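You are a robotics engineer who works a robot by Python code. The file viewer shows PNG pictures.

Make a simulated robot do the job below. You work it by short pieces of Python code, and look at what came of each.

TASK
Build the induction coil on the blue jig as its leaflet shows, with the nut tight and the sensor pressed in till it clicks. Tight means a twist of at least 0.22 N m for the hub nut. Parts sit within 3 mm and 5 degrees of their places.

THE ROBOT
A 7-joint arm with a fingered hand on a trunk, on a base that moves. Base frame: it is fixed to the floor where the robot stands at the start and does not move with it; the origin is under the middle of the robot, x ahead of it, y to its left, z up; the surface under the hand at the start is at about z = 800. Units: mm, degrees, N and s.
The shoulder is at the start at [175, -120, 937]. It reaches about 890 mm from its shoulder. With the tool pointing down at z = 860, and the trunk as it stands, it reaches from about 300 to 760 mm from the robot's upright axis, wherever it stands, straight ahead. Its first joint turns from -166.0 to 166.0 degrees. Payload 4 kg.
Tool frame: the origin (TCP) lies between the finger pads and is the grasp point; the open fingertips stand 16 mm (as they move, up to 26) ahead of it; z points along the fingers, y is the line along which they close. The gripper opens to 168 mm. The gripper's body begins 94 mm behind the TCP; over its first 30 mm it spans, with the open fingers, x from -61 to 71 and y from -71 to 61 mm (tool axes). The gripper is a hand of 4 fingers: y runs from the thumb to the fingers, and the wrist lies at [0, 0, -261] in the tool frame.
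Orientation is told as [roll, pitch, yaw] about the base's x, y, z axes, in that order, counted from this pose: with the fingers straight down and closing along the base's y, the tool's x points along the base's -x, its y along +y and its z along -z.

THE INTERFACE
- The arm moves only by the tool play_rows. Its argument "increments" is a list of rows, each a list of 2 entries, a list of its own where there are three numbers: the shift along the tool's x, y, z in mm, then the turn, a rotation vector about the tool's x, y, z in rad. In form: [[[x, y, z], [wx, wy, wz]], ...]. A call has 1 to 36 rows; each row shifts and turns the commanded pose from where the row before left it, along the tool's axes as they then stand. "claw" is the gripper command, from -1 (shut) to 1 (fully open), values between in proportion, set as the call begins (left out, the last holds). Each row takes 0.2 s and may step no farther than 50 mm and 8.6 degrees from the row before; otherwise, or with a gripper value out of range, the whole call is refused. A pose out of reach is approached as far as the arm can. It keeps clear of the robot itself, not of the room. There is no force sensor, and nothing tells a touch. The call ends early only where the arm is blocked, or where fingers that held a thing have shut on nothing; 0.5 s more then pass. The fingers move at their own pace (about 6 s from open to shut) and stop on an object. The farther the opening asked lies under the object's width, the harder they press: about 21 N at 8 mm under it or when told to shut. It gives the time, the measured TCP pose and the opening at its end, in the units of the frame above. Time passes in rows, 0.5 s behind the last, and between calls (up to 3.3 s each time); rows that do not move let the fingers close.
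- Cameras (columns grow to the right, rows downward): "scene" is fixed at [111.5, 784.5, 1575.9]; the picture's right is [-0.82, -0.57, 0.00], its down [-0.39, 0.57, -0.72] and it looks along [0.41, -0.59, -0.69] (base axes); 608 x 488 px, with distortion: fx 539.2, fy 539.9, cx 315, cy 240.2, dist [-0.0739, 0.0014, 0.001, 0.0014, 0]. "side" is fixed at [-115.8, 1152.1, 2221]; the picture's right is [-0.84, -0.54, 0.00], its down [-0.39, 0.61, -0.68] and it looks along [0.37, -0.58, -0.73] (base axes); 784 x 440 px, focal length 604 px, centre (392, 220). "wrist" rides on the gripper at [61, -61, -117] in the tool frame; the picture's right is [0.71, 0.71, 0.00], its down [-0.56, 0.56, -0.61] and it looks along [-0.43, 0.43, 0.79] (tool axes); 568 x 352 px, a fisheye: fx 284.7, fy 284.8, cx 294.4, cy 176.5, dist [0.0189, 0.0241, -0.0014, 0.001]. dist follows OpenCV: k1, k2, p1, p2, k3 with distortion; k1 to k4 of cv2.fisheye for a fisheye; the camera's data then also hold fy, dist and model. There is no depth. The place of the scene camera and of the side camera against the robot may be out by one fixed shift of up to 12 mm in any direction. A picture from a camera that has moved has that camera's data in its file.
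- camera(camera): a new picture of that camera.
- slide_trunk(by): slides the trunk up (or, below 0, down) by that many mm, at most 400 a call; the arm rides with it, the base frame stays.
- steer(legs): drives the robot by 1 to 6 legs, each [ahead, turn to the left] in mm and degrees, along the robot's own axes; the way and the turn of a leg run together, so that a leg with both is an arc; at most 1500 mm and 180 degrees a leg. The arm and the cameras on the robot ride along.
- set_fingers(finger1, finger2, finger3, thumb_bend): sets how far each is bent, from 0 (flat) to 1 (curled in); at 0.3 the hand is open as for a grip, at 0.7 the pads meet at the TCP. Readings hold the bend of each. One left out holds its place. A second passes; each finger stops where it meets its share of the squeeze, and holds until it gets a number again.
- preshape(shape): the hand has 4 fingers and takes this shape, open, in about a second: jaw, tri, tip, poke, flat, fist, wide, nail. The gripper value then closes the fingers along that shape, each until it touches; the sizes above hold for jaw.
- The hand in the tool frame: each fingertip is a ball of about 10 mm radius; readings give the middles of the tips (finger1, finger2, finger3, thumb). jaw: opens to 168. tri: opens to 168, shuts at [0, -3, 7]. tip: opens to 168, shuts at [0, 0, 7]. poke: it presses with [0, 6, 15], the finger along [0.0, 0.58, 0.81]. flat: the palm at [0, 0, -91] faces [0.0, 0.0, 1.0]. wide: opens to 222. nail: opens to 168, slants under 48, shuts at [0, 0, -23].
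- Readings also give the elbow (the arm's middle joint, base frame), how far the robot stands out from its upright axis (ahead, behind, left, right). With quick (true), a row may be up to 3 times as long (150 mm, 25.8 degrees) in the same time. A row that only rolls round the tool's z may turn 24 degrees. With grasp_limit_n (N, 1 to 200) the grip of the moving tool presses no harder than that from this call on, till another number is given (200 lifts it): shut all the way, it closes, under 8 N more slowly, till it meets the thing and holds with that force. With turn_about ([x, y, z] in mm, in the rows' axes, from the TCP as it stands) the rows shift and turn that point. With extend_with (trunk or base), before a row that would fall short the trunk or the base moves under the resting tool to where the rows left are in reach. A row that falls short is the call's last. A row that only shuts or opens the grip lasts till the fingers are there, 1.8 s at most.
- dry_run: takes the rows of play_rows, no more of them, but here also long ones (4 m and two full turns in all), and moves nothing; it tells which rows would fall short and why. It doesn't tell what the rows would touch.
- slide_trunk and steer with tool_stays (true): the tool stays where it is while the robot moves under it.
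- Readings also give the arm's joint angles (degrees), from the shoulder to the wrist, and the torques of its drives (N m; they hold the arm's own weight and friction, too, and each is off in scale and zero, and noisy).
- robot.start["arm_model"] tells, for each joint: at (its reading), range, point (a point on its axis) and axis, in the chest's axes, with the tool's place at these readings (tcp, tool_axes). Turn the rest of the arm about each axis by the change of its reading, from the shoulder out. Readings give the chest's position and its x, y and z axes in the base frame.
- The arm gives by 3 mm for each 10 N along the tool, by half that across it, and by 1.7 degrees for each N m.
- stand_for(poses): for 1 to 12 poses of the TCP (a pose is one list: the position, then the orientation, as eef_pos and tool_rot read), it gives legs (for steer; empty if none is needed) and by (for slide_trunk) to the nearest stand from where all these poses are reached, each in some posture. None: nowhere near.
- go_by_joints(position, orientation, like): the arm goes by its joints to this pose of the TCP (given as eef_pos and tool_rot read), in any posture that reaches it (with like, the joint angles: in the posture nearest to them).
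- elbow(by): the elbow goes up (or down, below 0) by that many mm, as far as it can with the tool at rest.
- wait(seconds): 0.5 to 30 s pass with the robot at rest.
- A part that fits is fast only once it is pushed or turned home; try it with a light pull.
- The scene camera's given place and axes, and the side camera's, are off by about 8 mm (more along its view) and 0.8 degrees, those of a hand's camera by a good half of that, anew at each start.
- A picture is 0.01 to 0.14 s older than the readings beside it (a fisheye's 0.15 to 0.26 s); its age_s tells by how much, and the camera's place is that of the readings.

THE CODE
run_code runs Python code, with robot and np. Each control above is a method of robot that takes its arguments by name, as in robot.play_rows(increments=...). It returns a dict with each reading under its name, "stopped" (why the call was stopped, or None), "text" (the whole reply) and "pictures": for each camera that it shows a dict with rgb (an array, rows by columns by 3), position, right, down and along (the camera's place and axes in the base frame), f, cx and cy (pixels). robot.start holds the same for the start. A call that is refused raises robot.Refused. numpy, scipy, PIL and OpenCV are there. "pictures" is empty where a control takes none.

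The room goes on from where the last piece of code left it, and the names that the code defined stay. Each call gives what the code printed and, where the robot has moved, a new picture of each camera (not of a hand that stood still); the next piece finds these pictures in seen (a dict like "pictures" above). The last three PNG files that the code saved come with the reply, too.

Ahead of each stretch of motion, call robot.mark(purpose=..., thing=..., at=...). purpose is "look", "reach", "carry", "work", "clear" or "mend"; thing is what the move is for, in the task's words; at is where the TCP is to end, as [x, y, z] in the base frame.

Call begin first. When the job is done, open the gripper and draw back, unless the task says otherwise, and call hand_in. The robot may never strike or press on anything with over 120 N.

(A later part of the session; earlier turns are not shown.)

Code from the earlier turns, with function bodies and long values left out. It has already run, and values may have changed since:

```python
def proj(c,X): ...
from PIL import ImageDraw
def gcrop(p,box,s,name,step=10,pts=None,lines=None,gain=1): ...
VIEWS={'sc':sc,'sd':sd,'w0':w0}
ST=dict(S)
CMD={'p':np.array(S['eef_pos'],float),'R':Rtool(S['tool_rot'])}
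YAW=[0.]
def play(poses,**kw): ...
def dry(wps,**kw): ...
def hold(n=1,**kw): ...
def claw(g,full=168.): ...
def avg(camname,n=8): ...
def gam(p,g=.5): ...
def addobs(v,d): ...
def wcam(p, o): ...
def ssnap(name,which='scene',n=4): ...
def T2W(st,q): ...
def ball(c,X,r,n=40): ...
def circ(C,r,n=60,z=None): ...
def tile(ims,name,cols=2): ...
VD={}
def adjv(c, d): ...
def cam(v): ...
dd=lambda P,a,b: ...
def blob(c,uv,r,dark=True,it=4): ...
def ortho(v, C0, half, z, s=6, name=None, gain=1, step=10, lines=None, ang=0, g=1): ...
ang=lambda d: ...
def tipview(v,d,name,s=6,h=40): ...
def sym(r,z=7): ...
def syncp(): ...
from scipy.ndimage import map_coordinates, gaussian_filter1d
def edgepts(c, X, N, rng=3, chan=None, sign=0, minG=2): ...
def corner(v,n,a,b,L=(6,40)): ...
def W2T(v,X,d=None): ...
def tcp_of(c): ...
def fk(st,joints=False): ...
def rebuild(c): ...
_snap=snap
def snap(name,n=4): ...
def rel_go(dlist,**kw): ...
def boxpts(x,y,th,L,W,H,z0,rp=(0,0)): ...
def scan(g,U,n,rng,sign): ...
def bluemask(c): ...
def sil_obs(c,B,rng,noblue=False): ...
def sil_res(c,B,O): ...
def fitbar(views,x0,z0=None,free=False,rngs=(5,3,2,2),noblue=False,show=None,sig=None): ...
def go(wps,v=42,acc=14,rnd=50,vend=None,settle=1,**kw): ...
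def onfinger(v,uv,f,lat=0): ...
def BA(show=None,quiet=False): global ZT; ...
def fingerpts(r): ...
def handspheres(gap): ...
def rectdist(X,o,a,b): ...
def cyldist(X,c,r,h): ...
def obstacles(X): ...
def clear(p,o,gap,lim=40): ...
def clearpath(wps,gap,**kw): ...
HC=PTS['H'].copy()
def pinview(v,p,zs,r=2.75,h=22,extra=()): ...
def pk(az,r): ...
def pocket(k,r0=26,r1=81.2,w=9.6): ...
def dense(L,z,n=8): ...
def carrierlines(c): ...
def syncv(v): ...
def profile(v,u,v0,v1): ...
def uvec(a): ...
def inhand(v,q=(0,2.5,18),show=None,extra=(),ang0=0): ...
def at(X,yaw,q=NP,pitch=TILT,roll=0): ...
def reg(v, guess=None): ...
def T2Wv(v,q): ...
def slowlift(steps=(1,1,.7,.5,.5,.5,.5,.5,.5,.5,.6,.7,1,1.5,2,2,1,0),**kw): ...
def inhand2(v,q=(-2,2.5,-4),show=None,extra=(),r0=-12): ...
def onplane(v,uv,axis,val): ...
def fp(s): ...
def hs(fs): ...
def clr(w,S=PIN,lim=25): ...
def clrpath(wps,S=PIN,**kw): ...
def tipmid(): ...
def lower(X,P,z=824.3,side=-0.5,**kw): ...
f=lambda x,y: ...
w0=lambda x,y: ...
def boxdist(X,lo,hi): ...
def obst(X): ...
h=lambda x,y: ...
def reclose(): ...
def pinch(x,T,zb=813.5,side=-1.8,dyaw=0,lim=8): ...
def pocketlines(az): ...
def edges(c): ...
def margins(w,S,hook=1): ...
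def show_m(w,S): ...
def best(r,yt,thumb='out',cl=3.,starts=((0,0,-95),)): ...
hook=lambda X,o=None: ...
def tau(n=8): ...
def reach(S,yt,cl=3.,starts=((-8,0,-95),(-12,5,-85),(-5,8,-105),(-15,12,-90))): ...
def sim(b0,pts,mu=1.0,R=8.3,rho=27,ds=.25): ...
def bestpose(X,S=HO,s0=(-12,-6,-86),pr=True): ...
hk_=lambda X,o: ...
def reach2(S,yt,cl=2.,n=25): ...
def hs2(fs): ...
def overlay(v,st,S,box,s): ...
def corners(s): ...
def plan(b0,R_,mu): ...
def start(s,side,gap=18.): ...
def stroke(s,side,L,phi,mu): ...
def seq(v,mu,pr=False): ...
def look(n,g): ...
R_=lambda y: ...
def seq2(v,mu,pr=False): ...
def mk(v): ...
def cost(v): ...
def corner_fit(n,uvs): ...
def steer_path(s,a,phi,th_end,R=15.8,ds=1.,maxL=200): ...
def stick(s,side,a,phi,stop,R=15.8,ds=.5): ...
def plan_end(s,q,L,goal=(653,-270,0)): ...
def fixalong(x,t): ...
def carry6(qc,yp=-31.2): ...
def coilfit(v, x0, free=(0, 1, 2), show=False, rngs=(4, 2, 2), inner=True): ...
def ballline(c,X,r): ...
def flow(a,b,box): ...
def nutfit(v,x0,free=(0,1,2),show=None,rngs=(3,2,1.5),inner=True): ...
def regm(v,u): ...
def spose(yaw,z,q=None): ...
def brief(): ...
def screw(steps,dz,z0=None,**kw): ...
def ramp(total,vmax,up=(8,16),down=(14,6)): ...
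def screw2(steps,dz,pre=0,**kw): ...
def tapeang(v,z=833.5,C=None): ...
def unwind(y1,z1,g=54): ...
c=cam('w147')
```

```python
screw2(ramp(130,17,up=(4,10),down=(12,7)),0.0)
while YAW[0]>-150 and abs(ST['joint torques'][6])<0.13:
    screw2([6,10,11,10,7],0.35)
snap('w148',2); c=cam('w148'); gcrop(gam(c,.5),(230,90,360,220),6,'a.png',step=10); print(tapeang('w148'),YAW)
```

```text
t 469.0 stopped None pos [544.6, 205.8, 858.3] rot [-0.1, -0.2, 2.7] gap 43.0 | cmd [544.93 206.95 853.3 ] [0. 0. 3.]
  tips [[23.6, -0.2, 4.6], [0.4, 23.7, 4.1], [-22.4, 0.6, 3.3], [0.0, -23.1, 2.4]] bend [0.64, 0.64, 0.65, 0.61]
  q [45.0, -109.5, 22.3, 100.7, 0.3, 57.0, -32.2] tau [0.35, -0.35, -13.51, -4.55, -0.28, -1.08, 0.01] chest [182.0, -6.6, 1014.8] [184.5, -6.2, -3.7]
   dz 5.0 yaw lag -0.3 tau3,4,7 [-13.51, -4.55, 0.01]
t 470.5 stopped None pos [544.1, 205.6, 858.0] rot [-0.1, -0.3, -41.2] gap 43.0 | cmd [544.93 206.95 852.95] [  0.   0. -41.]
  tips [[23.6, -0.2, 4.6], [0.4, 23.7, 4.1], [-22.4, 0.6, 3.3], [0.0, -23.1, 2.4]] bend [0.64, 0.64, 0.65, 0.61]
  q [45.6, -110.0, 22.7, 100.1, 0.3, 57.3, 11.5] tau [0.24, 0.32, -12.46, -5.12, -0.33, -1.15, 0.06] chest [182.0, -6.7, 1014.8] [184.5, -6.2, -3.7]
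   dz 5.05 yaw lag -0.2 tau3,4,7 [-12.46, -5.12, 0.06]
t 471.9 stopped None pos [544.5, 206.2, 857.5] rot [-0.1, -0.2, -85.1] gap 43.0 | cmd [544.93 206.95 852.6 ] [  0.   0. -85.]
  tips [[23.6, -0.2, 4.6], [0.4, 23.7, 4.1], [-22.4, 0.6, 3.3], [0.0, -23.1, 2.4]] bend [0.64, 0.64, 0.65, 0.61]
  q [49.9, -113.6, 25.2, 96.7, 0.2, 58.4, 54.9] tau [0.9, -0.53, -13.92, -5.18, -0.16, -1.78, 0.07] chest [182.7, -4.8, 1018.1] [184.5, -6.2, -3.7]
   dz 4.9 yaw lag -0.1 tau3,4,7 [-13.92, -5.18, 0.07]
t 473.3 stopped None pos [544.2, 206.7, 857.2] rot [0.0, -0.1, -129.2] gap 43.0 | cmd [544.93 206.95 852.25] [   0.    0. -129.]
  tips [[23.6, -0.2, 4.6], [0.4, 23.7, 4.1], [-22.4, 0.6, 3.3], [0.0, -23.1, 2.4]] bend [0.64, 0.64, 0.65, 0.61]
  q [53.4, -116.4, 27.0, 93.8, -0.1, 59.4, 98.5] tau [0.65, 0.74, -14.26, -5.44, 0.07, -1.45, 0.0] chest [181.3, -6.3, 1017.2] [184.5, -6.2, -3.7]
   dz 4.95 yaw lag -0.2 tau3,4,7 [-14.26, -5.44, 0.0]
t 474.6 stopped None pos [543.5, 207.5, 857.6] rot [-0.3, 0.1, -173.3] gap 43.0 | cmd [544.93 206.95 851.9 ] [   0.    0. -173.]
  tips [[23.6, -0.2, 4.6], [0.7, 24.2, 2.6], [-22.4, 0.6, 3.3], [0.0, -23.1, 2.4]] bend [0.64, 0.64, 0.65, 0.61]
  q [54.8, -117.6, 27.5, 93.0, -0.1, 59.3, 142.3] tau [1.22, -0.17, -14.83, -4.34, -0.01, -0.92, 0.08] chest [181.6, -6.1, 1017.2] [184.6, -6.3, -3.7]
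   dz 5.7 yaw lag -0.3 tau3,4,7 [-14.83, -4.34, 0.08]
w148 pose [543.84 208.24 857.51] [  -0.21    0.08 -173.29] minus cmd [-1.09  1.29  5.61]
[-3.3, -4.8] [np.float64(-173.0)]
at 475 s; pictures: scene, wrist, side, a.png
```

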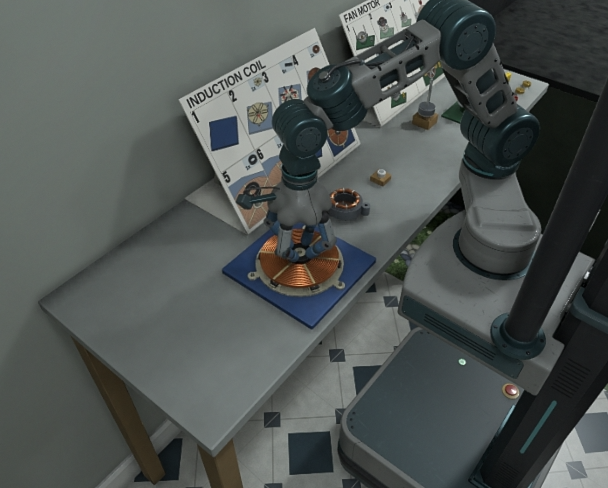

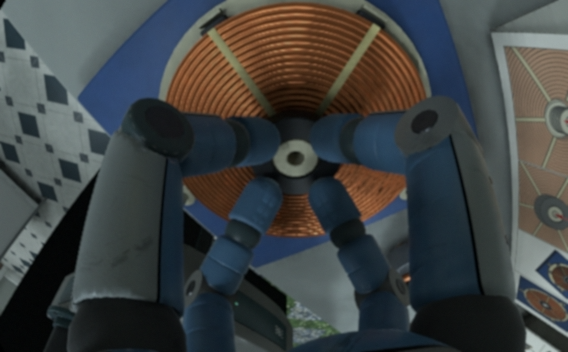

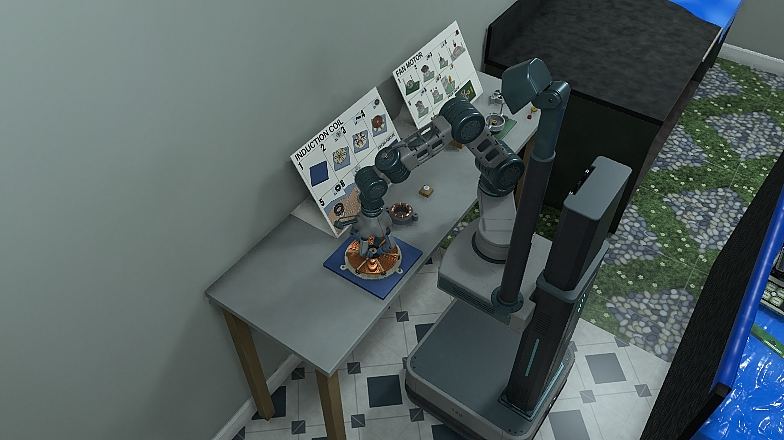

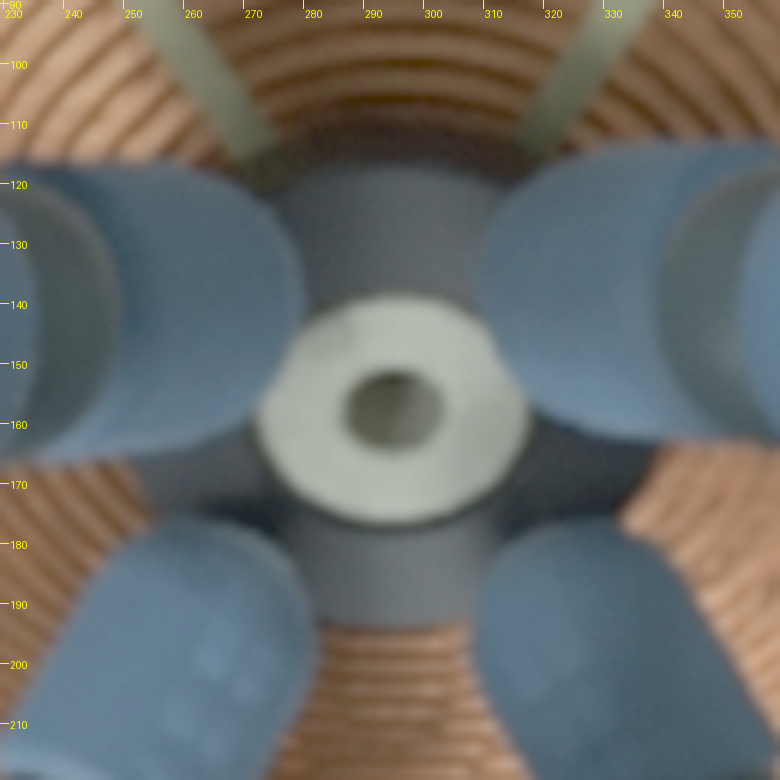

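```python
regm('w148',[295.0,158.0]); regm('w147',[295.2,157.0]); regm('w146',[294.2,163.5])
for v in ('w143','w146','w147','w148'):
    xc_=coilfit(v,[*HC[:2],833.4,0,0,75.5,17.3,5.9],free=(0,1,2),inner=False,rngs=(3,2,2)); print('  coil-hub',xc_[:3]-HC,tapeang(v,xc_[2],xc_[:2]))
screw2([.4,.5,.5,.5,.4,.3],0.0)
screw2([.3,.4,.4,.3],0.0)
```

```text
reg w148 [ 0.22 -2.26  0.  ]
reg w147 [-0.01 -1.75  0.  ]
reg w146 [ 0.26 -1.7   0.  ]
w143 [545.59 205.58 833.41   0.     0.    75.5   17.3    5.9 ] 78 0.198639096748883 in tool [ 1.57 -1.07 22.  ]
  coil-hub [  0.97  -0.33 -10.34] [0.5, -0.2]
w146 [546.01 205.97 834.08   0.     0.    75.5   17.3    5.9 ] 75 0.19630381735696806 in tool [ 1.6  -0.67 18.28]
  coil-hub [ 1.38  0.07 -9.66] [-0.8, -0.5, -0.6, -1.2, -1.6]
w147 [545.68 205.19 833.55   0.     0.    75.5   17.3    5.9 ] 75 0.20694310983088393 in tool [ 1.48  0.39 25.74]
  coil-hub [  1.05  -0.72 -10.19] [0.3, -0.4]
w148 [545.58 205.73 833.12   0.     0.    75.5   17.3    5.9 ] 74 0.21561510393007813 in tool [ 1.44  0.51 24.39]
  coil-hub [  0.95  -0.18 -10.62] [-5.0, -4.2]
t 476.0 stopped None pos [543.6, 207.6, 857.6] rot [0.0, -0.1, -175.8] gap 43.0 | cmd [544.93 206.95 851.9 ] [   0.     0.  -175.6]
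  tips [[23.6, -0.2, 4.6], [0.7, 24.2, 2.6], [-22.4, 0.6, 3.3], [0.0, -23.1, 2.4]] bend [0.64, 0.64, 0.65, 0.61]
  q [54.8, -117.6, 27.6, 92.8, -0.1, 59.5, 144.8] tau [0.79, 0.76, -14.48, -5.57, 0.01, -1.36, 0.04] chest [181.4, -6.2, 1017.2] [184.5, -6.2, -3.7]
   dz 5.7 yaw lag -0.2 tau3,4,7 [-14.48, -5.57, 0.04]
t 477.0 stopped None pos [543.6, 207.6, 857.6] rot [-0.2, 0.0, -177.0] gap 43.0 | cmd [544.93 206.95 851.9 ] [   0.    0. -177.]
  tips [[23.6, -0.2, 4.6], [0.7, 24.2, 2.6], [-22.4, 0.6, 3.3], [0.0, -23.1, 2.4]] bend [0.64, 0.64, 0.65, 0.61]
  q [54.8, -117.6, 27.7, 92.7, -0.1, 59.5, 145.9] tau [0.92, 0.4, -14.63, -5.55, 0.12, -1.5, 0.07] chest [181.4, -6.2, 1017.2] [184.5, -6.3, -3.7]
   dz 5.7 yaw lag 0.0 tau3,4,7 [-14.63, -5.55, 0.07]
at 477 s; pictures: scene, wrist, side
```

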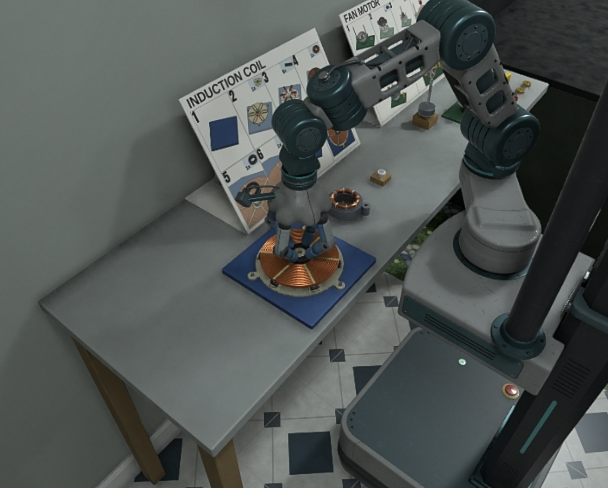

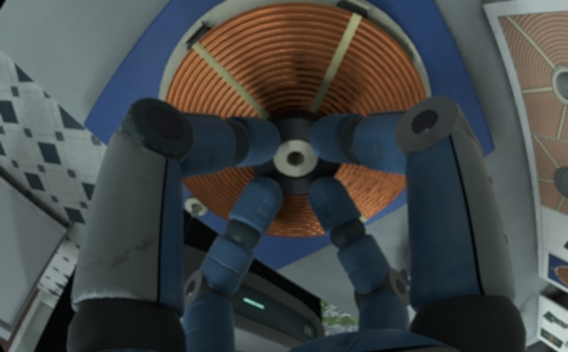

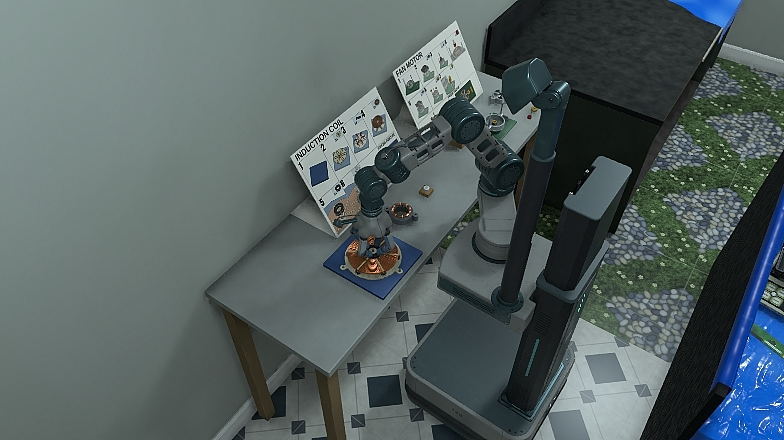

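```python
snap('w149',6); regm('w149',[295.0,158.3])
xc_=coilfit('w149',[*HC[:2],833.4,0,0,75.5,17.3,5.9],free=(0,1,2),inner=False,rngs=(3,2,2)); print('  coil-hub',xc_[:3]-HC,tapeang('w149',xc_[2],xc_[:2]))
for v in ('w139','w140','w141','w142','w143','w144','w145','w146','w147','w148','w149'):
    xc_=coilfit(v,[545.6,205.7+(0 if v in VD and np.abs(VD[v]).sum()>0 else 1.8),833.4,0,0,75.5,17.3,5.9],free=(0,1,2),inner=False,rngs=(4,2,2))
    img=cam(v)['rgb'].astype(float).mean(2); u0={'w139':294,'w140':293,'w141':293,'w142':293}.get(v,294)
    p=img[:,u0-3:u0+4].mean(1); t=np.arange(100,210,.1); pp=gaussian_filter1d(np.interp(t,np.arange(len(p)),p),6,order=1)*10
    pk_=[(round(t[i],1),round(pp[i],1)) for i in range(1,len(t)-1) if abs(pp[i])>2.5 and abs(pp[i])>=abs(pp[i-1]) and abs(pp[i])>abs(pp[i+1]) and 125<t[i]<203]
    print('     ',[(float(a),float(b)) for a,b in pk_])
tile([gcrop(gam(cam(v),.45),(245,100,345,200),7,None,step=10) for v in ('w147','w148','w149','w142')],'a.png')
ssnap('sc149'); gcrop(gam(cam('sc149'),.7),(265,215,335,285),12,'b.png',step=0)
```

```text
w149 pose [543.87 208.05 857.66] [  -0.11   -0.02 -176.89] minus cmd [-1.06  1.1   5.76]
reg w149 [ 0.42 -1.8   0.  ]
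w149 [545.79 205.82 833.3    0.     0.    75.5   17.3    5.9 ] 78 0.2840001578859331 in tool [ 1.49  0.56 24.36]
  coil-hub [  1.16  -0.09 -10.45] [-0.7, 0.1]
w139 [545.8  205.65 833.72   0.     0.    75.5   17.3    5.9 ] 77 0.20380727061215717 in tool [ 0.78  0.55 33.78]
      [(138.9, 5.1), (143.5, -14.0), (156.0, 6.8), (165.9, 6.2), (169.0, -14.4), (179.0, 8.5), (194.2, 12.5), (196.6, -8.5), (198.6, 7.2), (200.3, -4.8), (202.2, 9.2)]
w140 [544.87 207.63 833.99   0.     0.    75.5   17.3    5.9 ] 77 0.21989874027965103 in tool [-0.5  -0.48 32.18]
      [(138.6, 10.9), (144.4, -22.1), (157.7, 17.8), (162.1, -3.3), (168.0, -16.6), (178.5, 14.3), (192.9, 17.1), (195.1, -7.8), (196.9, 7.4), (198.7, -7.5), (200.5, 3.6), (202.1, -5.2)]
w141 [545.58 207.42 834.2    0.     0.    75.5   17.3    5.9 ] 78 0.2718548160590053 in tool [-0.79  0.03 29.41]
      [(137.7, 7.0), (147.3, -3.7), (160.2, 22.5), (170.5, -26.5), (177.0, 4.0), (196.3, 4.6)]
w142 [545.46 207.42 833.56   0.     0.    75.5   17.3    5.9 ] 74 0.1951049760580966 in tool [ 0.47 -0.67 28.4 ]
      [(137.7, 22.8), (147.3, -26.2), (160.4, 23.0), (171.4, -21.8), (177.0, 6.1), (194.1, 6.2), (198.8, 3.6), (202.4, 2.8)]
w143 [545.59 205.58 833.41   0.     0.    75.5   17.3    5.9 ] 78 0.198639108711492 in tool [ 1.57 -1.07 22.  ]
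      [(142.8, 14.4), (152.4, -23.9), (166.5, 12.0), (177.5, -16.3), (183.7, 9.2), (200.7, 12.0), (203.0, -7.0)]
w144 [545.11 207.32 833.98   0.     0.    75.5   17.3    5.9 ] 75 0.21619280302998392 in tool [ 1.47 -1.04 20.57]
      [(144.7, 11.2), (154.2, -20.2), (168.1, 12.7), (179.4, -14.2), (186.1, 8.4), (202.0, 13.6)]
w145 [544.89 208.32 833.25   0.     0.    75.5   17.3    5.9 ] 78 0.17819860031390586 in tool [ 1.03  0.19 18.68]
      [(145.0, 24.9), (156.0, -18.0), (169.9, 17.7), (174.6, -2.5), (181.3, -27.8), (186.0, 4.2)]
w146 [546.   205.97 834.07   0.     0.    75.5   17.3    5.9 ] 75 0.19525550836983877 in tool [ 1.6  -0.66 18.28]
      [(145.0, 23.8), (156.9, -28.5), (170.7, 32.7), (182.1, -34.4), (186.2, 7.8)]
w147 [545.69 205.19 833.56   0.     0.    75.5   17.3    5.9 ] 75 0.20253260711062457 in tool [ 1.49  0.38 25.73]
      [(139.0, 13.0), (150.3, -16.9), (164.3, 11.7), (174.9, -17.6), (178.9, 9.2), (194.0, 11.7), (196.5, -8.9), (198.5, 8.0), (200.3, -5.8), (202.2, 9.6)]
w148 [545.57 205.73 833.13   0.     0.    75.5   17.3    5.9 ] 74 0.19551921083847118 in tool [ 1.43  0.5  24.39]
      [(139.7, 27.1), (151.2, -34.6), (164.8, 24.3), (176.1, -35.6), (179.1, 8.4), (193.5, -6.0), (195.8, 8.2), (197.9, -7.1), (199.8, 5.8), (201.7, -5.5)]
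w149 [545.8  205.82 833.3    0.     0.    75.5   17.3    5.9 ] 78 0.24980811406083248 in tool [ 1.5   0.56 24.37]
      [(139.7, 29.6), (151.4, -32.0), (164.9, 23.4), (176.1, -33.7), (179.3, 5.8), (193.6, -3.1), (195.9, 3.1), (197.9, -2.9)]
at 477 s; pictures: a.png, b.png
```

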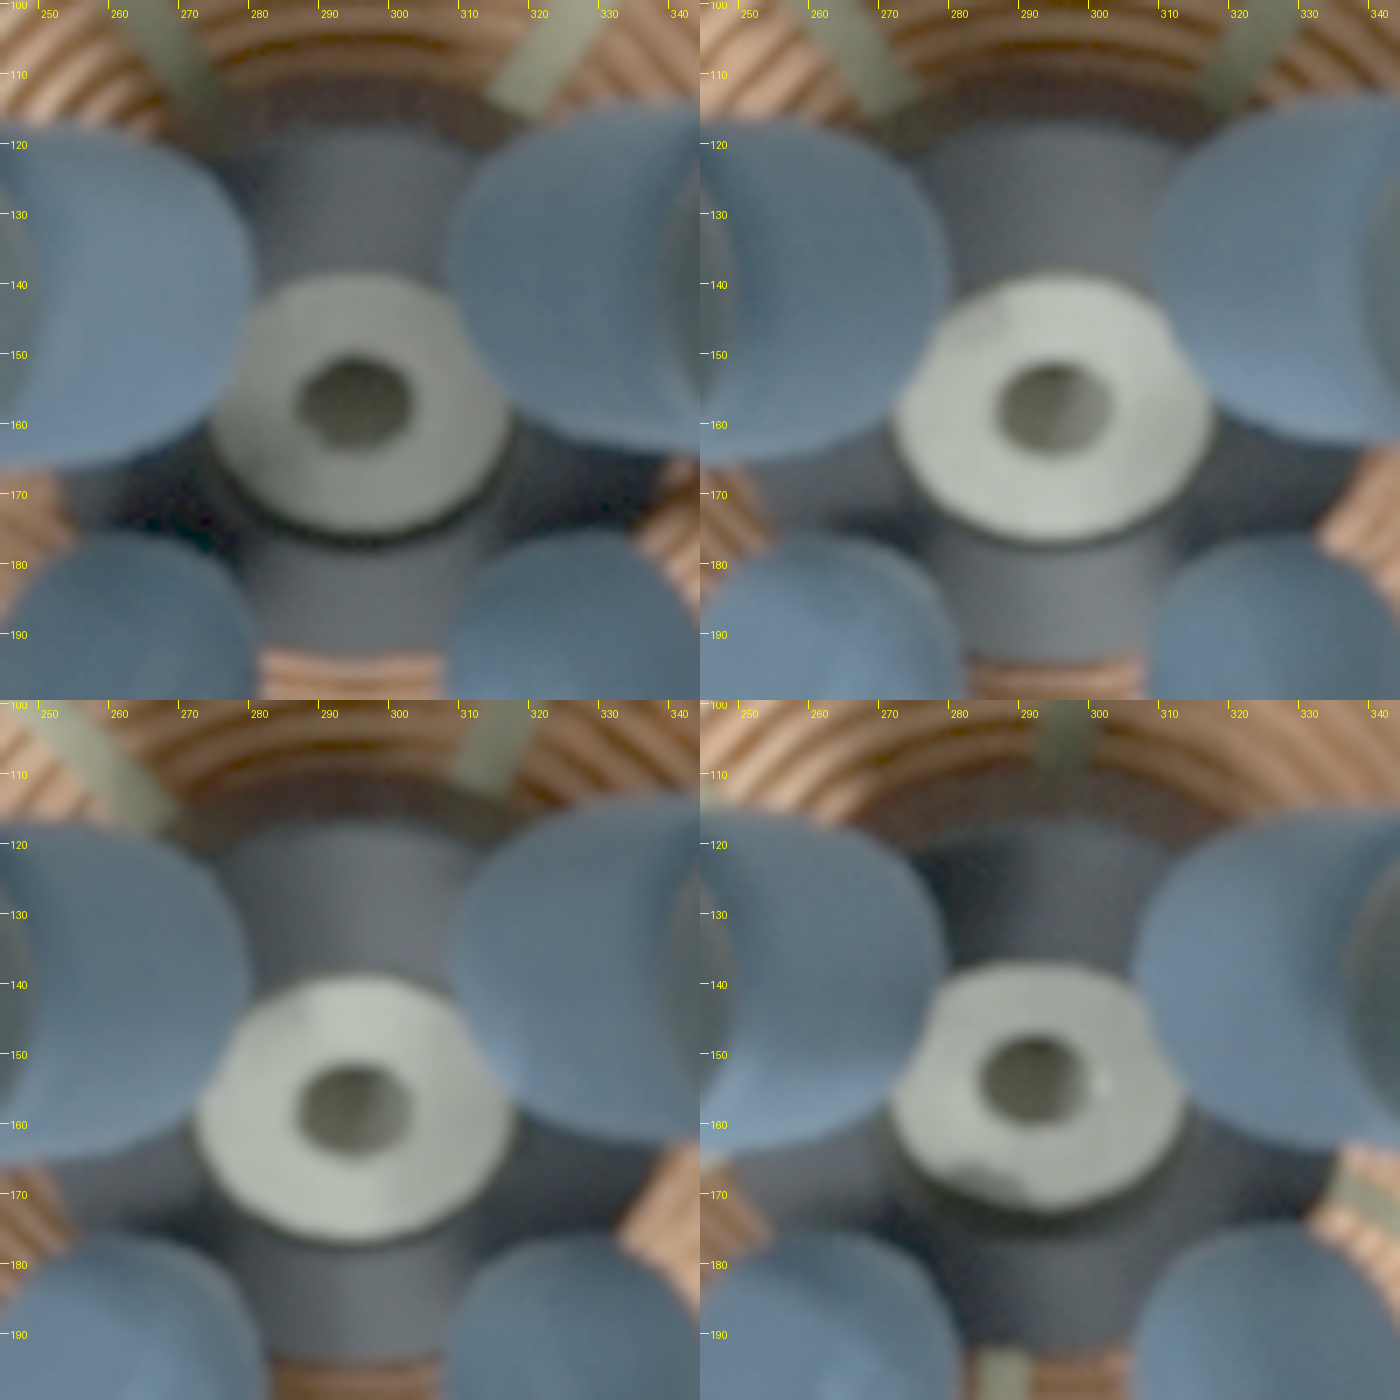

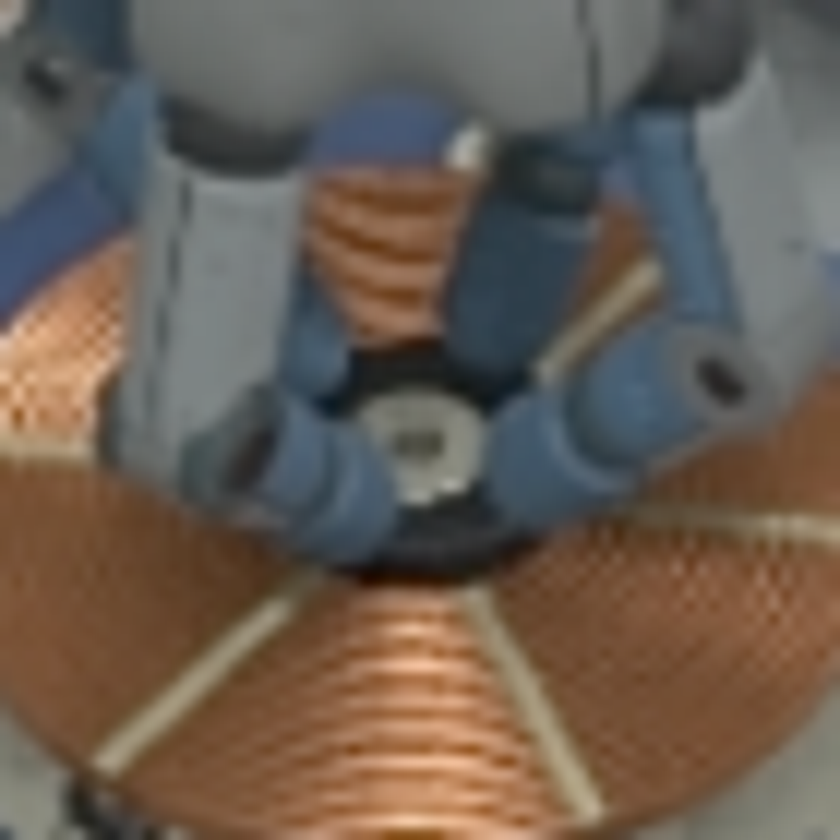

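```python
def unwind(y1,z1,g=54):
    y0=YAW[0]; z0=CMD['p'][2]; s=np.cumsum(ramp(y1-y0,23.5))
    P=[spose(y0,z0+dz) for dz in (0.5,1,1)]+[spose(y0+a,z0+1+(z1-z0-1)*(i+1)/len(s)) for i,a in enumerate(s)]
    r=play(P,claw=claw(g)); brief()
AX=np.array([544.6,207.0])
robot.mark(purpose='work',thing='hub nut',at=[544.6,205.9,856.0])
unwind(133,851.3)
snap('w150',3)
play([spose(133,851.3)]*4,claw=-1.0); brief()
snap('w151',3)
tile([gcrop(gam(cam(v),.45),(235,95,355,215),6.5,None,step=10) for v in ('w150','w151')],'a.png')
```

```text
t 481.8 stopped None pos [545.1, 208.6, 853.0] rot [0.0, -0.1, 132.9] gap 54.9 | cmd [544.6 207.  851.3] [  0.   0. 133.]
  tips [[35.9, 0.3, 6.7], [-0.5, 37.1, 7.8], [-37.1, -0.6, 6.5], [0.7, -36.5, 6.4]] bend [0.57, 0.57, 0.57, 0.57]
  q [37.0, -102.4, 18.7, 107.3, 0.0, 54.0, -161.3] tau [1.21, 0.05, -16.54, -6.25, -0.11, -0.19, 0.05] chest [182.4, -5.4, 1016.3] [184.5, -6.3, -3.7]
   dz 1.7 yaw lag -0.1 tau3,4,7 [-16.54, -6.25, 0.05]
w150 pose [545.05 208.07 853.75] [  0.02  -0.05 132.89] minus cmd [0.45 1.07 2.45]
t 483.9 stopped None pos [544.1, 208.9, 857.9] rot [0.0, -0.1, 132.6] gap 39.9 | cmd [544.6 207.  851.3] [  0.   0. 133.]
  tips [[23.3, 0.0, 4.2], [0.0, 23.5, 4.5], [-21.0, 0.0, 3.9], [0.0, -23.3, 3.0]] bend [0.64, 0.64, 0.65, 0.61]
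  q [37.0, -102.3, 18.3, 106.9, -0.1, 54.7, -161.0] tau [1.19, 1.23, -9.52, -3.68, 0.22, -0.47, 0.0] chest [182.1, -5.7, 1016.6] [184.5, -6.3, -3.7]
   dz 6.6 yaw lag -0.4 tau3,4,7 [-9.52, -3.68, 0.0]
w151 pose [543.84 209.29 858.7 ] [ -0.03  -0.12 132.56] minus cmd [-0.76  2.29  7.4 ]
at 484 s; pictures: scene, wrist, side, a.png
```

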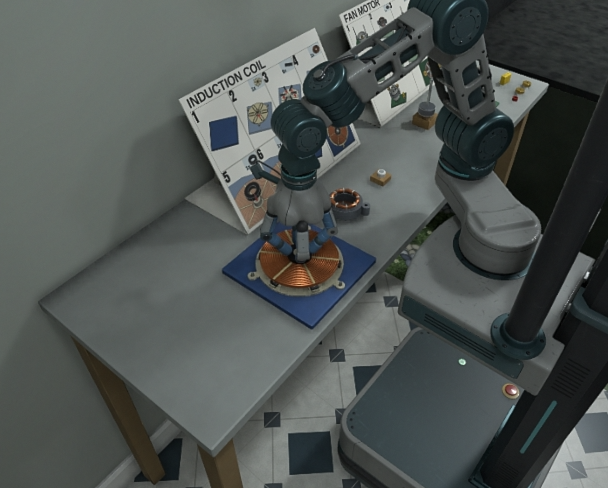

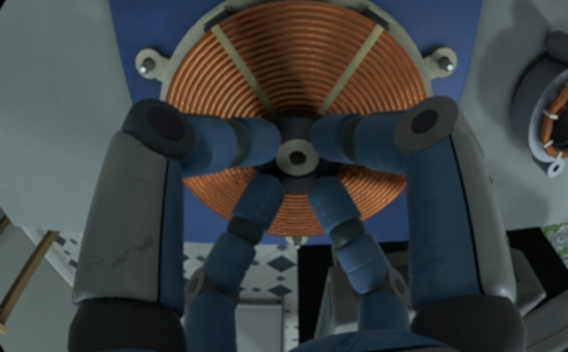

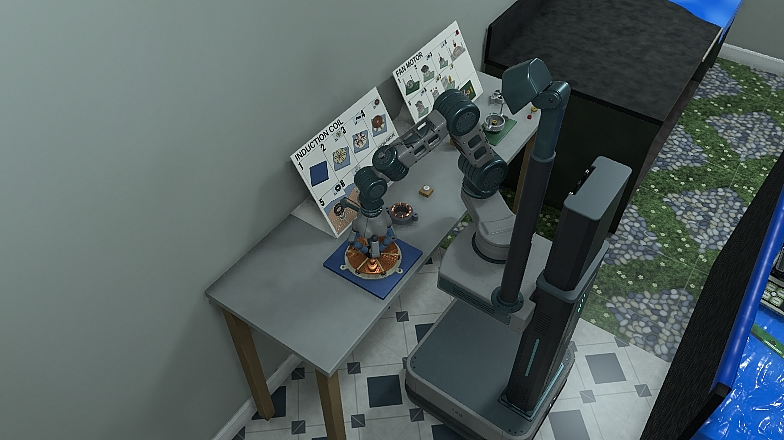

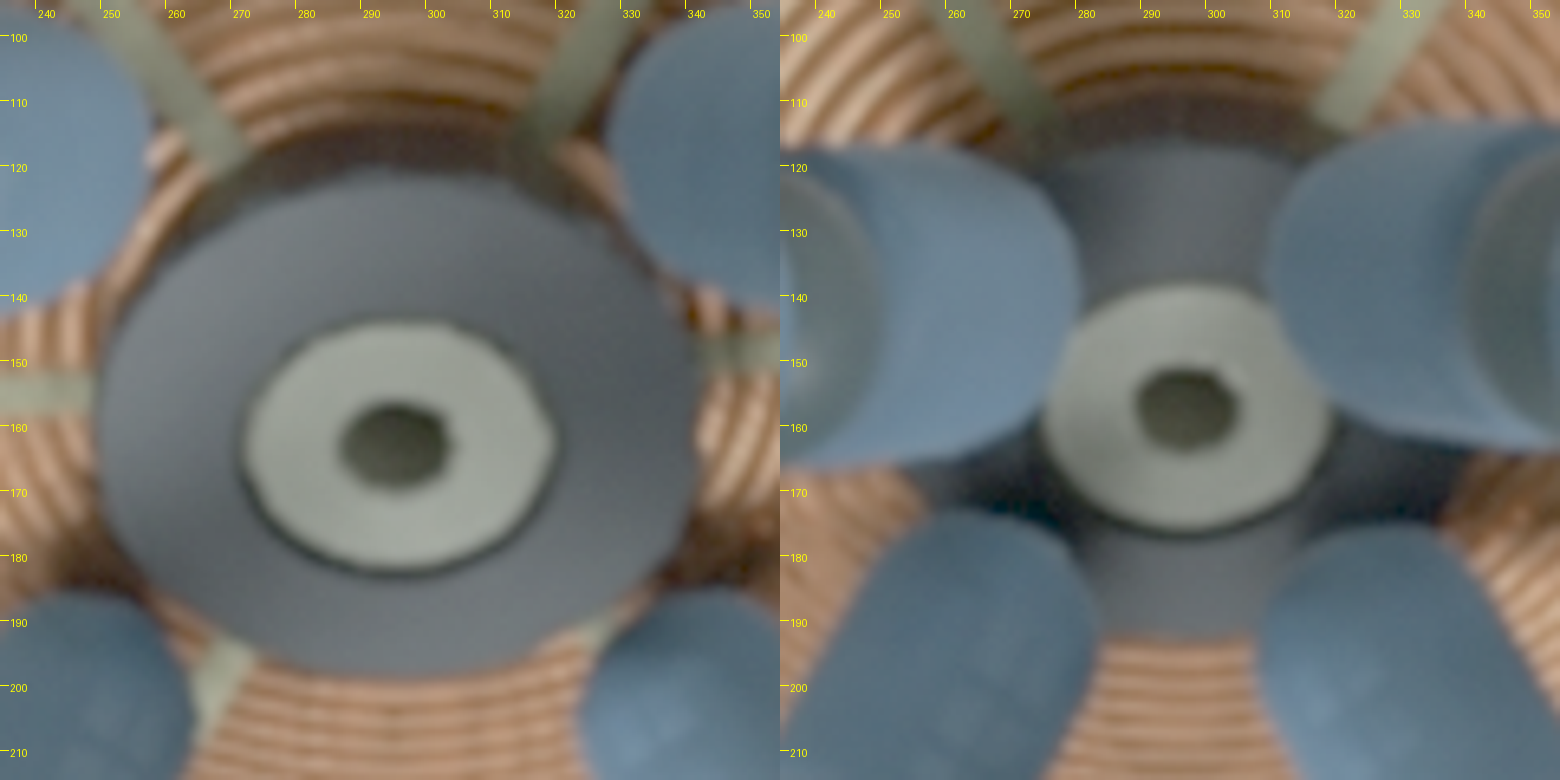

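```python
NW=[152]
def track():
    v='w%d'%NW[0]; NW[0]+=1; c=_snap(v,2); rebuild(c)
    import io,contextlib
    with contextlib.redirect_stdout(io.StringIO()):
        xc=coilfit(v,[545.6,207.5,833.4,0,0,75.5,17.3,5.9],free=(0,1,2),inner=False,rngs=(4,2,2))
    print('   ',v,'coil in tool',W2T(v,xc[:3]),'tapes',tapeang(v,xc[2],xc[:2])); return v
track()
screw2([4,10,13,13,10,5,1.5,.5],-1.2); v=track()
while YAW[0]>-40 and abs(ST['joint torques'][6])<0.14:
    screw2([6,12,13,12,7,2,.5],0.2); v=track()
gcrop(gam(cam(v),.45),(235,95,355,215),6.5,'a.png',step=10)
```

```text
w152 coil in tool [ 2.21  0.33 24.37] tapes [0.3, -0.3]
t 485.9 stopped None pos [545.7, 207.8, 856.8] rot [-0.2, -0.2, 75.8] gap 39.8 | cmd [544.6 207.  852.5] [ 0.  0. 76.]
  tips [[23.3, 0.0, 4.2], [0.0, 23.5, 4.5], [-22.3, 0.1, 5.5], [0.0, -23.3, 3.0]] bend [0.64, 0.64, 0.65, 0.61]
  q [40.8, -105.7, 20.4, 104.0, 0.0, 55.5, -104.8] tau [0.81, -1.19, -12.17, -3.15, -0.6, -0.34, 0.13] chest [182.6, -5.8, 1017.0] [184.5, -6.3, -3.7]
   dz 4.3 yaw lag -0.2 tau3,4,7 [-12.17, -3.15, 0.13]
    w153 coil in tool [ 1.25 -0.22 24.71] tapes [-0.8, -0.1]
t 487.5 stopped None pos [546.5, 206.2, 858.8] rot [-0.2, -0.2, 23.5] gap 39.7 | cmd [544.6 207.  852.3] [ 0.   0.  23.5]
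  tips [[23.3, 0.0, 4.2], [0.0, 23.5, 4.5], [-22.3, 0.1, 5.5], [0.0, -23.3, 3.0]] bend [0.64, 0.64, 0.65, 0.61]
  q [44.0, -108.7, 22.0, 101.5, 0.6, 56.5, -53.0] tau [-0.11, -0.83, -13.83, -5.31, -0.79, -0.77, 0.08] chest [182.6, -5.9, 1016.3] [184.5, -6.3, -3.7]
   dz 6.5 yaw lag 0.0 tau3,4,7 [-13.83, -5.31, 0.08]
    w154 coil in tool [ 0.85  0.11 24.16] tapes [-2.2, -2.6, -2.0]
t 489.0 stopped None pos [545.2, 205.7, 858.2] rot [-0.3, -0.2, -29.1] gap 40.0 | cmd [544.6 207.  852.1] [  0.   0. -29.]
  tips [[23.3, 0.0, 4.2], [0.0, 23.5, 4.5], [-22.3, 0.1, 5.5], [0.0, -23.3, 3.0]] bend [0.64, 0.64, 0.65, 0.61]
  q [47.6, -111.8, 23.9, 98.6, 0.4, 57.5, -0.9] tau [0.58, -0.93, -15.03, -5.01, -0.64, -1.15, 0.03] chest [181.8, -6.4, 1015.9] [184.5, -6.3, -3.7]
   dz 6.1 yaw lag -0.1 tau3,4,7 [-15.03, -5.01, 0.03]
    w155 coil in tool [ 0.81  0.47 23.95] tapes [-2.5, -2.5, -2.6, -2.1, -2.1]
t 490.6 stopped None pos [543.9, 206.1, 857.0] rot [0.1, -0.4, -82.0] gap 40.0 | cmd [544.6 207.  851.9] [  0.    0.  -81.5]
  tips [[23.3, 0.0, 4.2], [0.0, 23.5, 4.5], [-22.3, 0.1, 5.5], [0.0, -23.3, 3.0]] bend [0.64, 0.64, 0.65, 0.61]
  q [48.5, -112.7, 24.6, 97.7, 0.6, 58.0, 51.8] tau [-0.09, -0.34, -14.81, -5.96, -0.47, -1.45, 0.06] chest [181.5, -6.5, 1015.9] [184.5, -6.3, -3.7]
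   dz 5.1 yaw lag -0.5 tau3,4,7 [-14.81, -5.96, 0.06]
    w156 coil in tool [ 1.33  0.81 23.62] tapes [-1.7, -1.4, -0.9, -0.8, -1.0, -1.5]
at 491 s; pictures: scene, wrist, side, a.png
```

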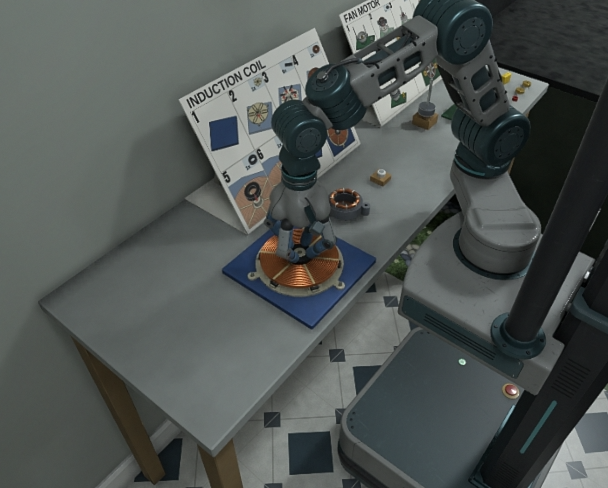

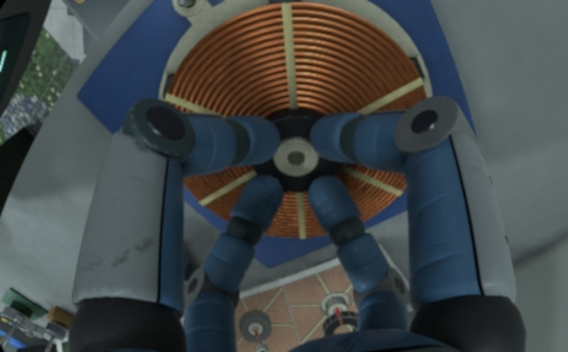

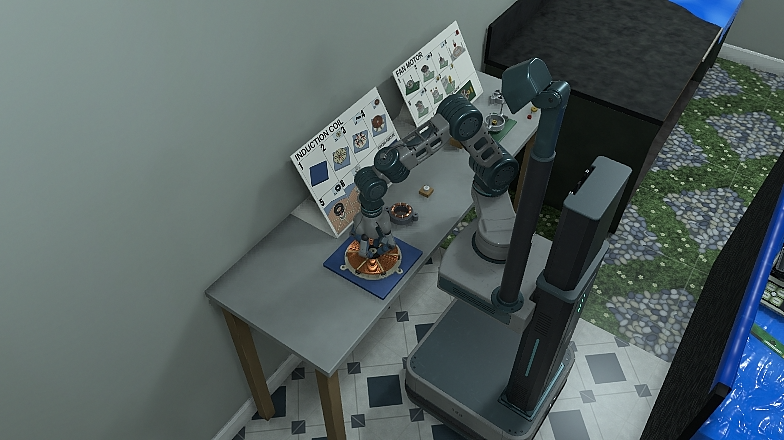

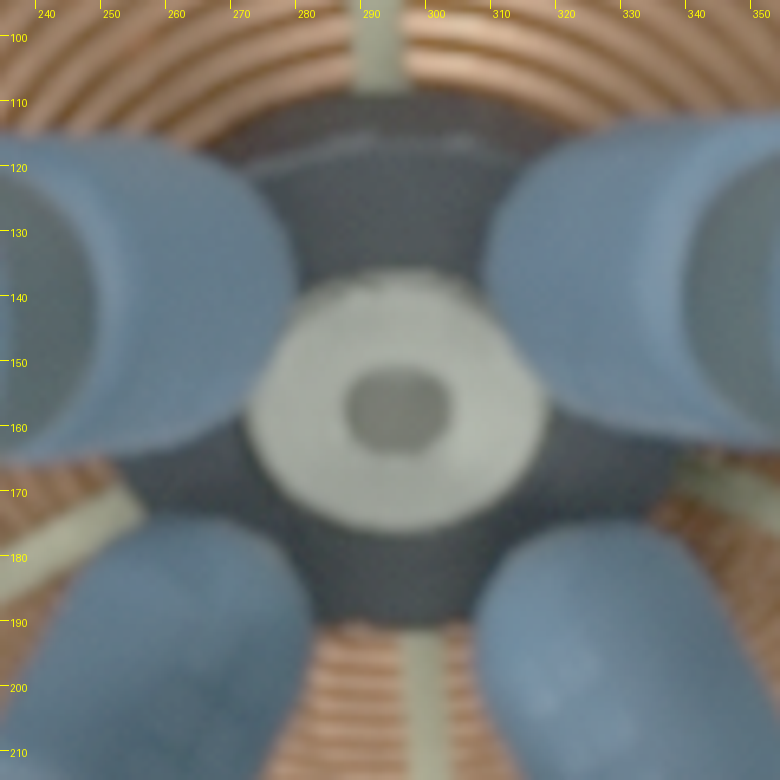

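```python
while YAW[0]>-150 and abs(ST['joint torques'][6])<0.16:
    screw2([6,12,14,13,7.5,2.5,.5],0.25); v=track()
gcrop(gam(cam(v),.45),(235,95,355,215),6.5,'a.png',step=10)
```

```text
t 492.1 stopped None pos [543.8, 206.1, 857.3] rot [0.1, 0.0, -135.4] gap 40.0 | cmd [544.6  207.   851.65] [   0.    0. -137.]
  tips [[23.3, 0.0, 4.2], [-0.1, 22.9, 4.2], [-23.5, 0.4, 5.2], [-0.7, -24.1, 4.1]] bend [0.64, 0.64, 0.64, 0.61]
  q [52.3, -115.7, 26.2, 94.9, 0.2, 58.9, 104.8] tau [0.93, -0.08, -14.13, -4.71, -0.06, -1.66, 0.91] chest [183.1, -6.7, 1014.5] [184.5, -6.3, -3.7]
   dz 5.65 yaw lag 1.6 tau3,4,7 [-14.13, -4.71, 0.91]
    w157 coil in tool [ 0.92 -0.36 24.49] tapes [-3.9, -3.9, -2.7, -2.5, -3.1, -3.8]
at 492 s; pictures: scene, wrist, side, a.png
```

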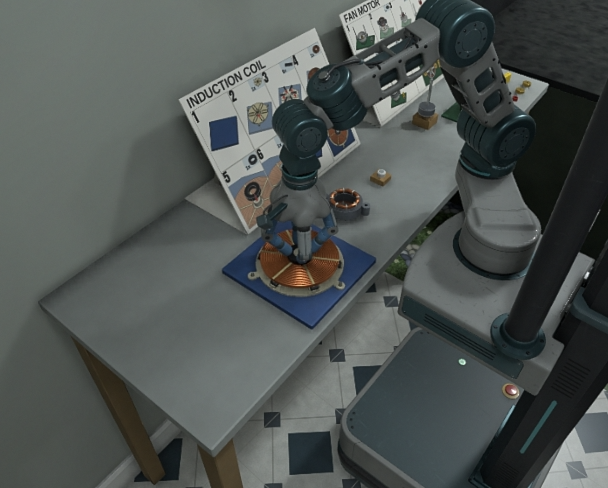

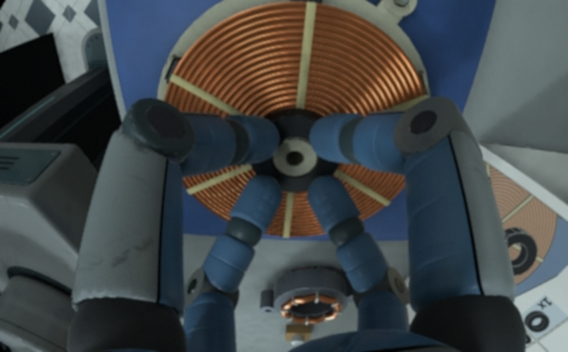

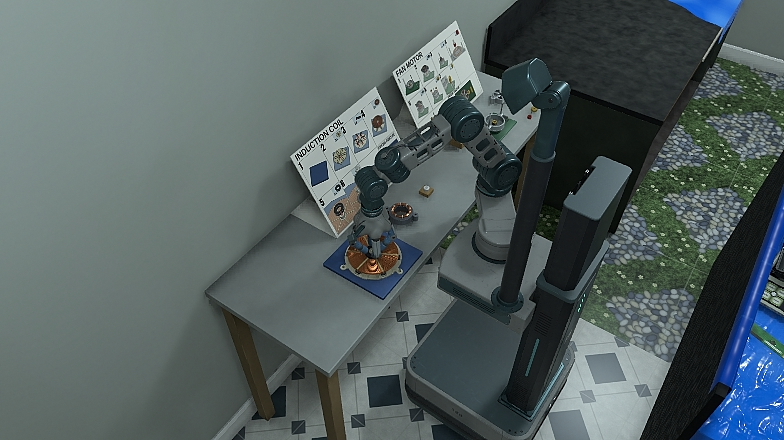

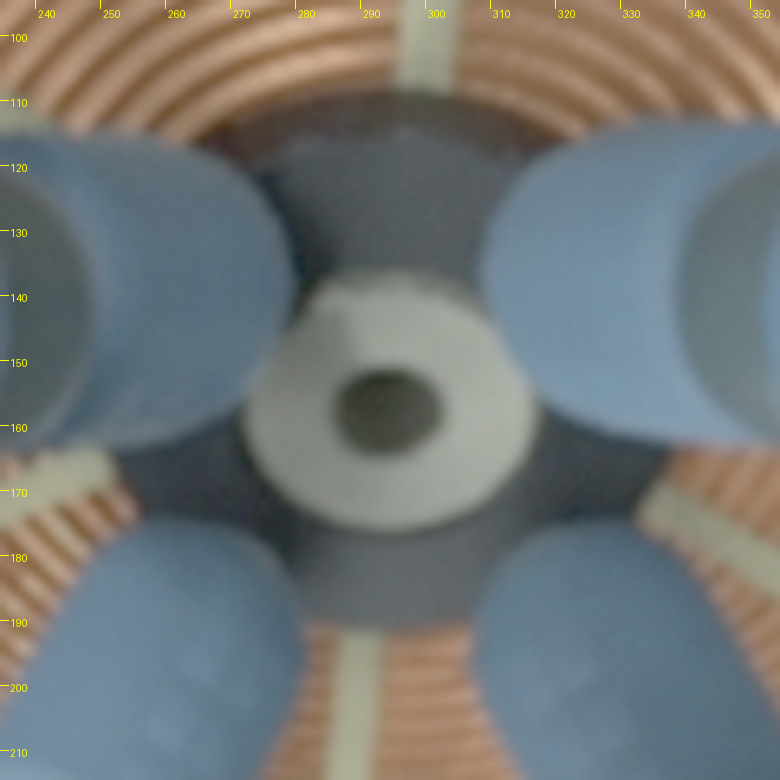

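```python
S0=np.array([555.2,-129,822.]); L=[]
for k in VIEWS:
    if not k.startswith('w'): continue
    c=cam(k); u=proj(c,S0)[0]; d=np.array(c['position'])-S0
    if 15<u[0]<553 and 15<u[1]<337 and np.linalg.norm(d)<290: L.append((k,u,d))
print([(k,u.round().tolist(),d.round().tolist()) for k,u,d in L])
ims=[]
for k,u,d in L[:20]:
    r=int(9000/np.linalg.norm(d)); u=u.astype(int); im=gcrop(gam(cam(k),.7),(u[0]-r,u[1]-r,u[0]+r,u[1]+r),155/r,None,step=0); ImageDraw.Draw(im).text((3,3),k,fill=(255,255,0)); ims.append(im)
tile(ims,'a.png',5)
```

```text
[('w60', [321.0, 262.0], [-152.0, 107.0, 143.0]), ('w61', [334.0, 334.0], [-146.0, 106.0, 88.0]), ('w63', [331.0, 323.0], [-145.0, 106.0, 97.0]), ('w87', [319.0, 103.0], [-8.0, -76.0, 187.0]), ('w88', [425.0, 149.0], [43.0, -99.0, 126.0]), ('w89', [382.0, 175.0], [22.0, -90.0, 110.0]), ('w90', [425.0, 164.0], [57.0, -61.0, 94.0]), ('w91', [442.0, 173.0], [57.0, -62.0, 84.0]), ('w92', [424.0, 160.0], [55.0, -62.0, 95.0]), ('w93', [414.0, 144.0], [56.0, -61.0, 109.0]), ('w117', [393.0, 218.0], [-40.0, -188.0, 180.0]), ('w118', [543.0, 225.0], [52.0, -201.0, 93.0]), ('w119', [533.0, 228.0], [52.0, -204.0, 99.0]), ('w124', [521.0, 175.0], [-92.0, -136.0, 110.0]), ('w125', [526.0, 182.0], [-93.0, -136.0, 104.0]), ('w126', [518.0, 173.0], [-93.0, -136.0, 113.0]), ('w127', [518.0, 173.0], [-93.0, -136.0, 113.0]), ('w128', [527.0, 184.0], [-94.0, -136.0, 102.0]), ('w129', [524.0, 179.0], [-93.0, -136.0, 107.0]), ('w130', [520.0, 176.0], [-94.0, -136.0, 111.0])]
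at 492 s; pictures: a.png
```

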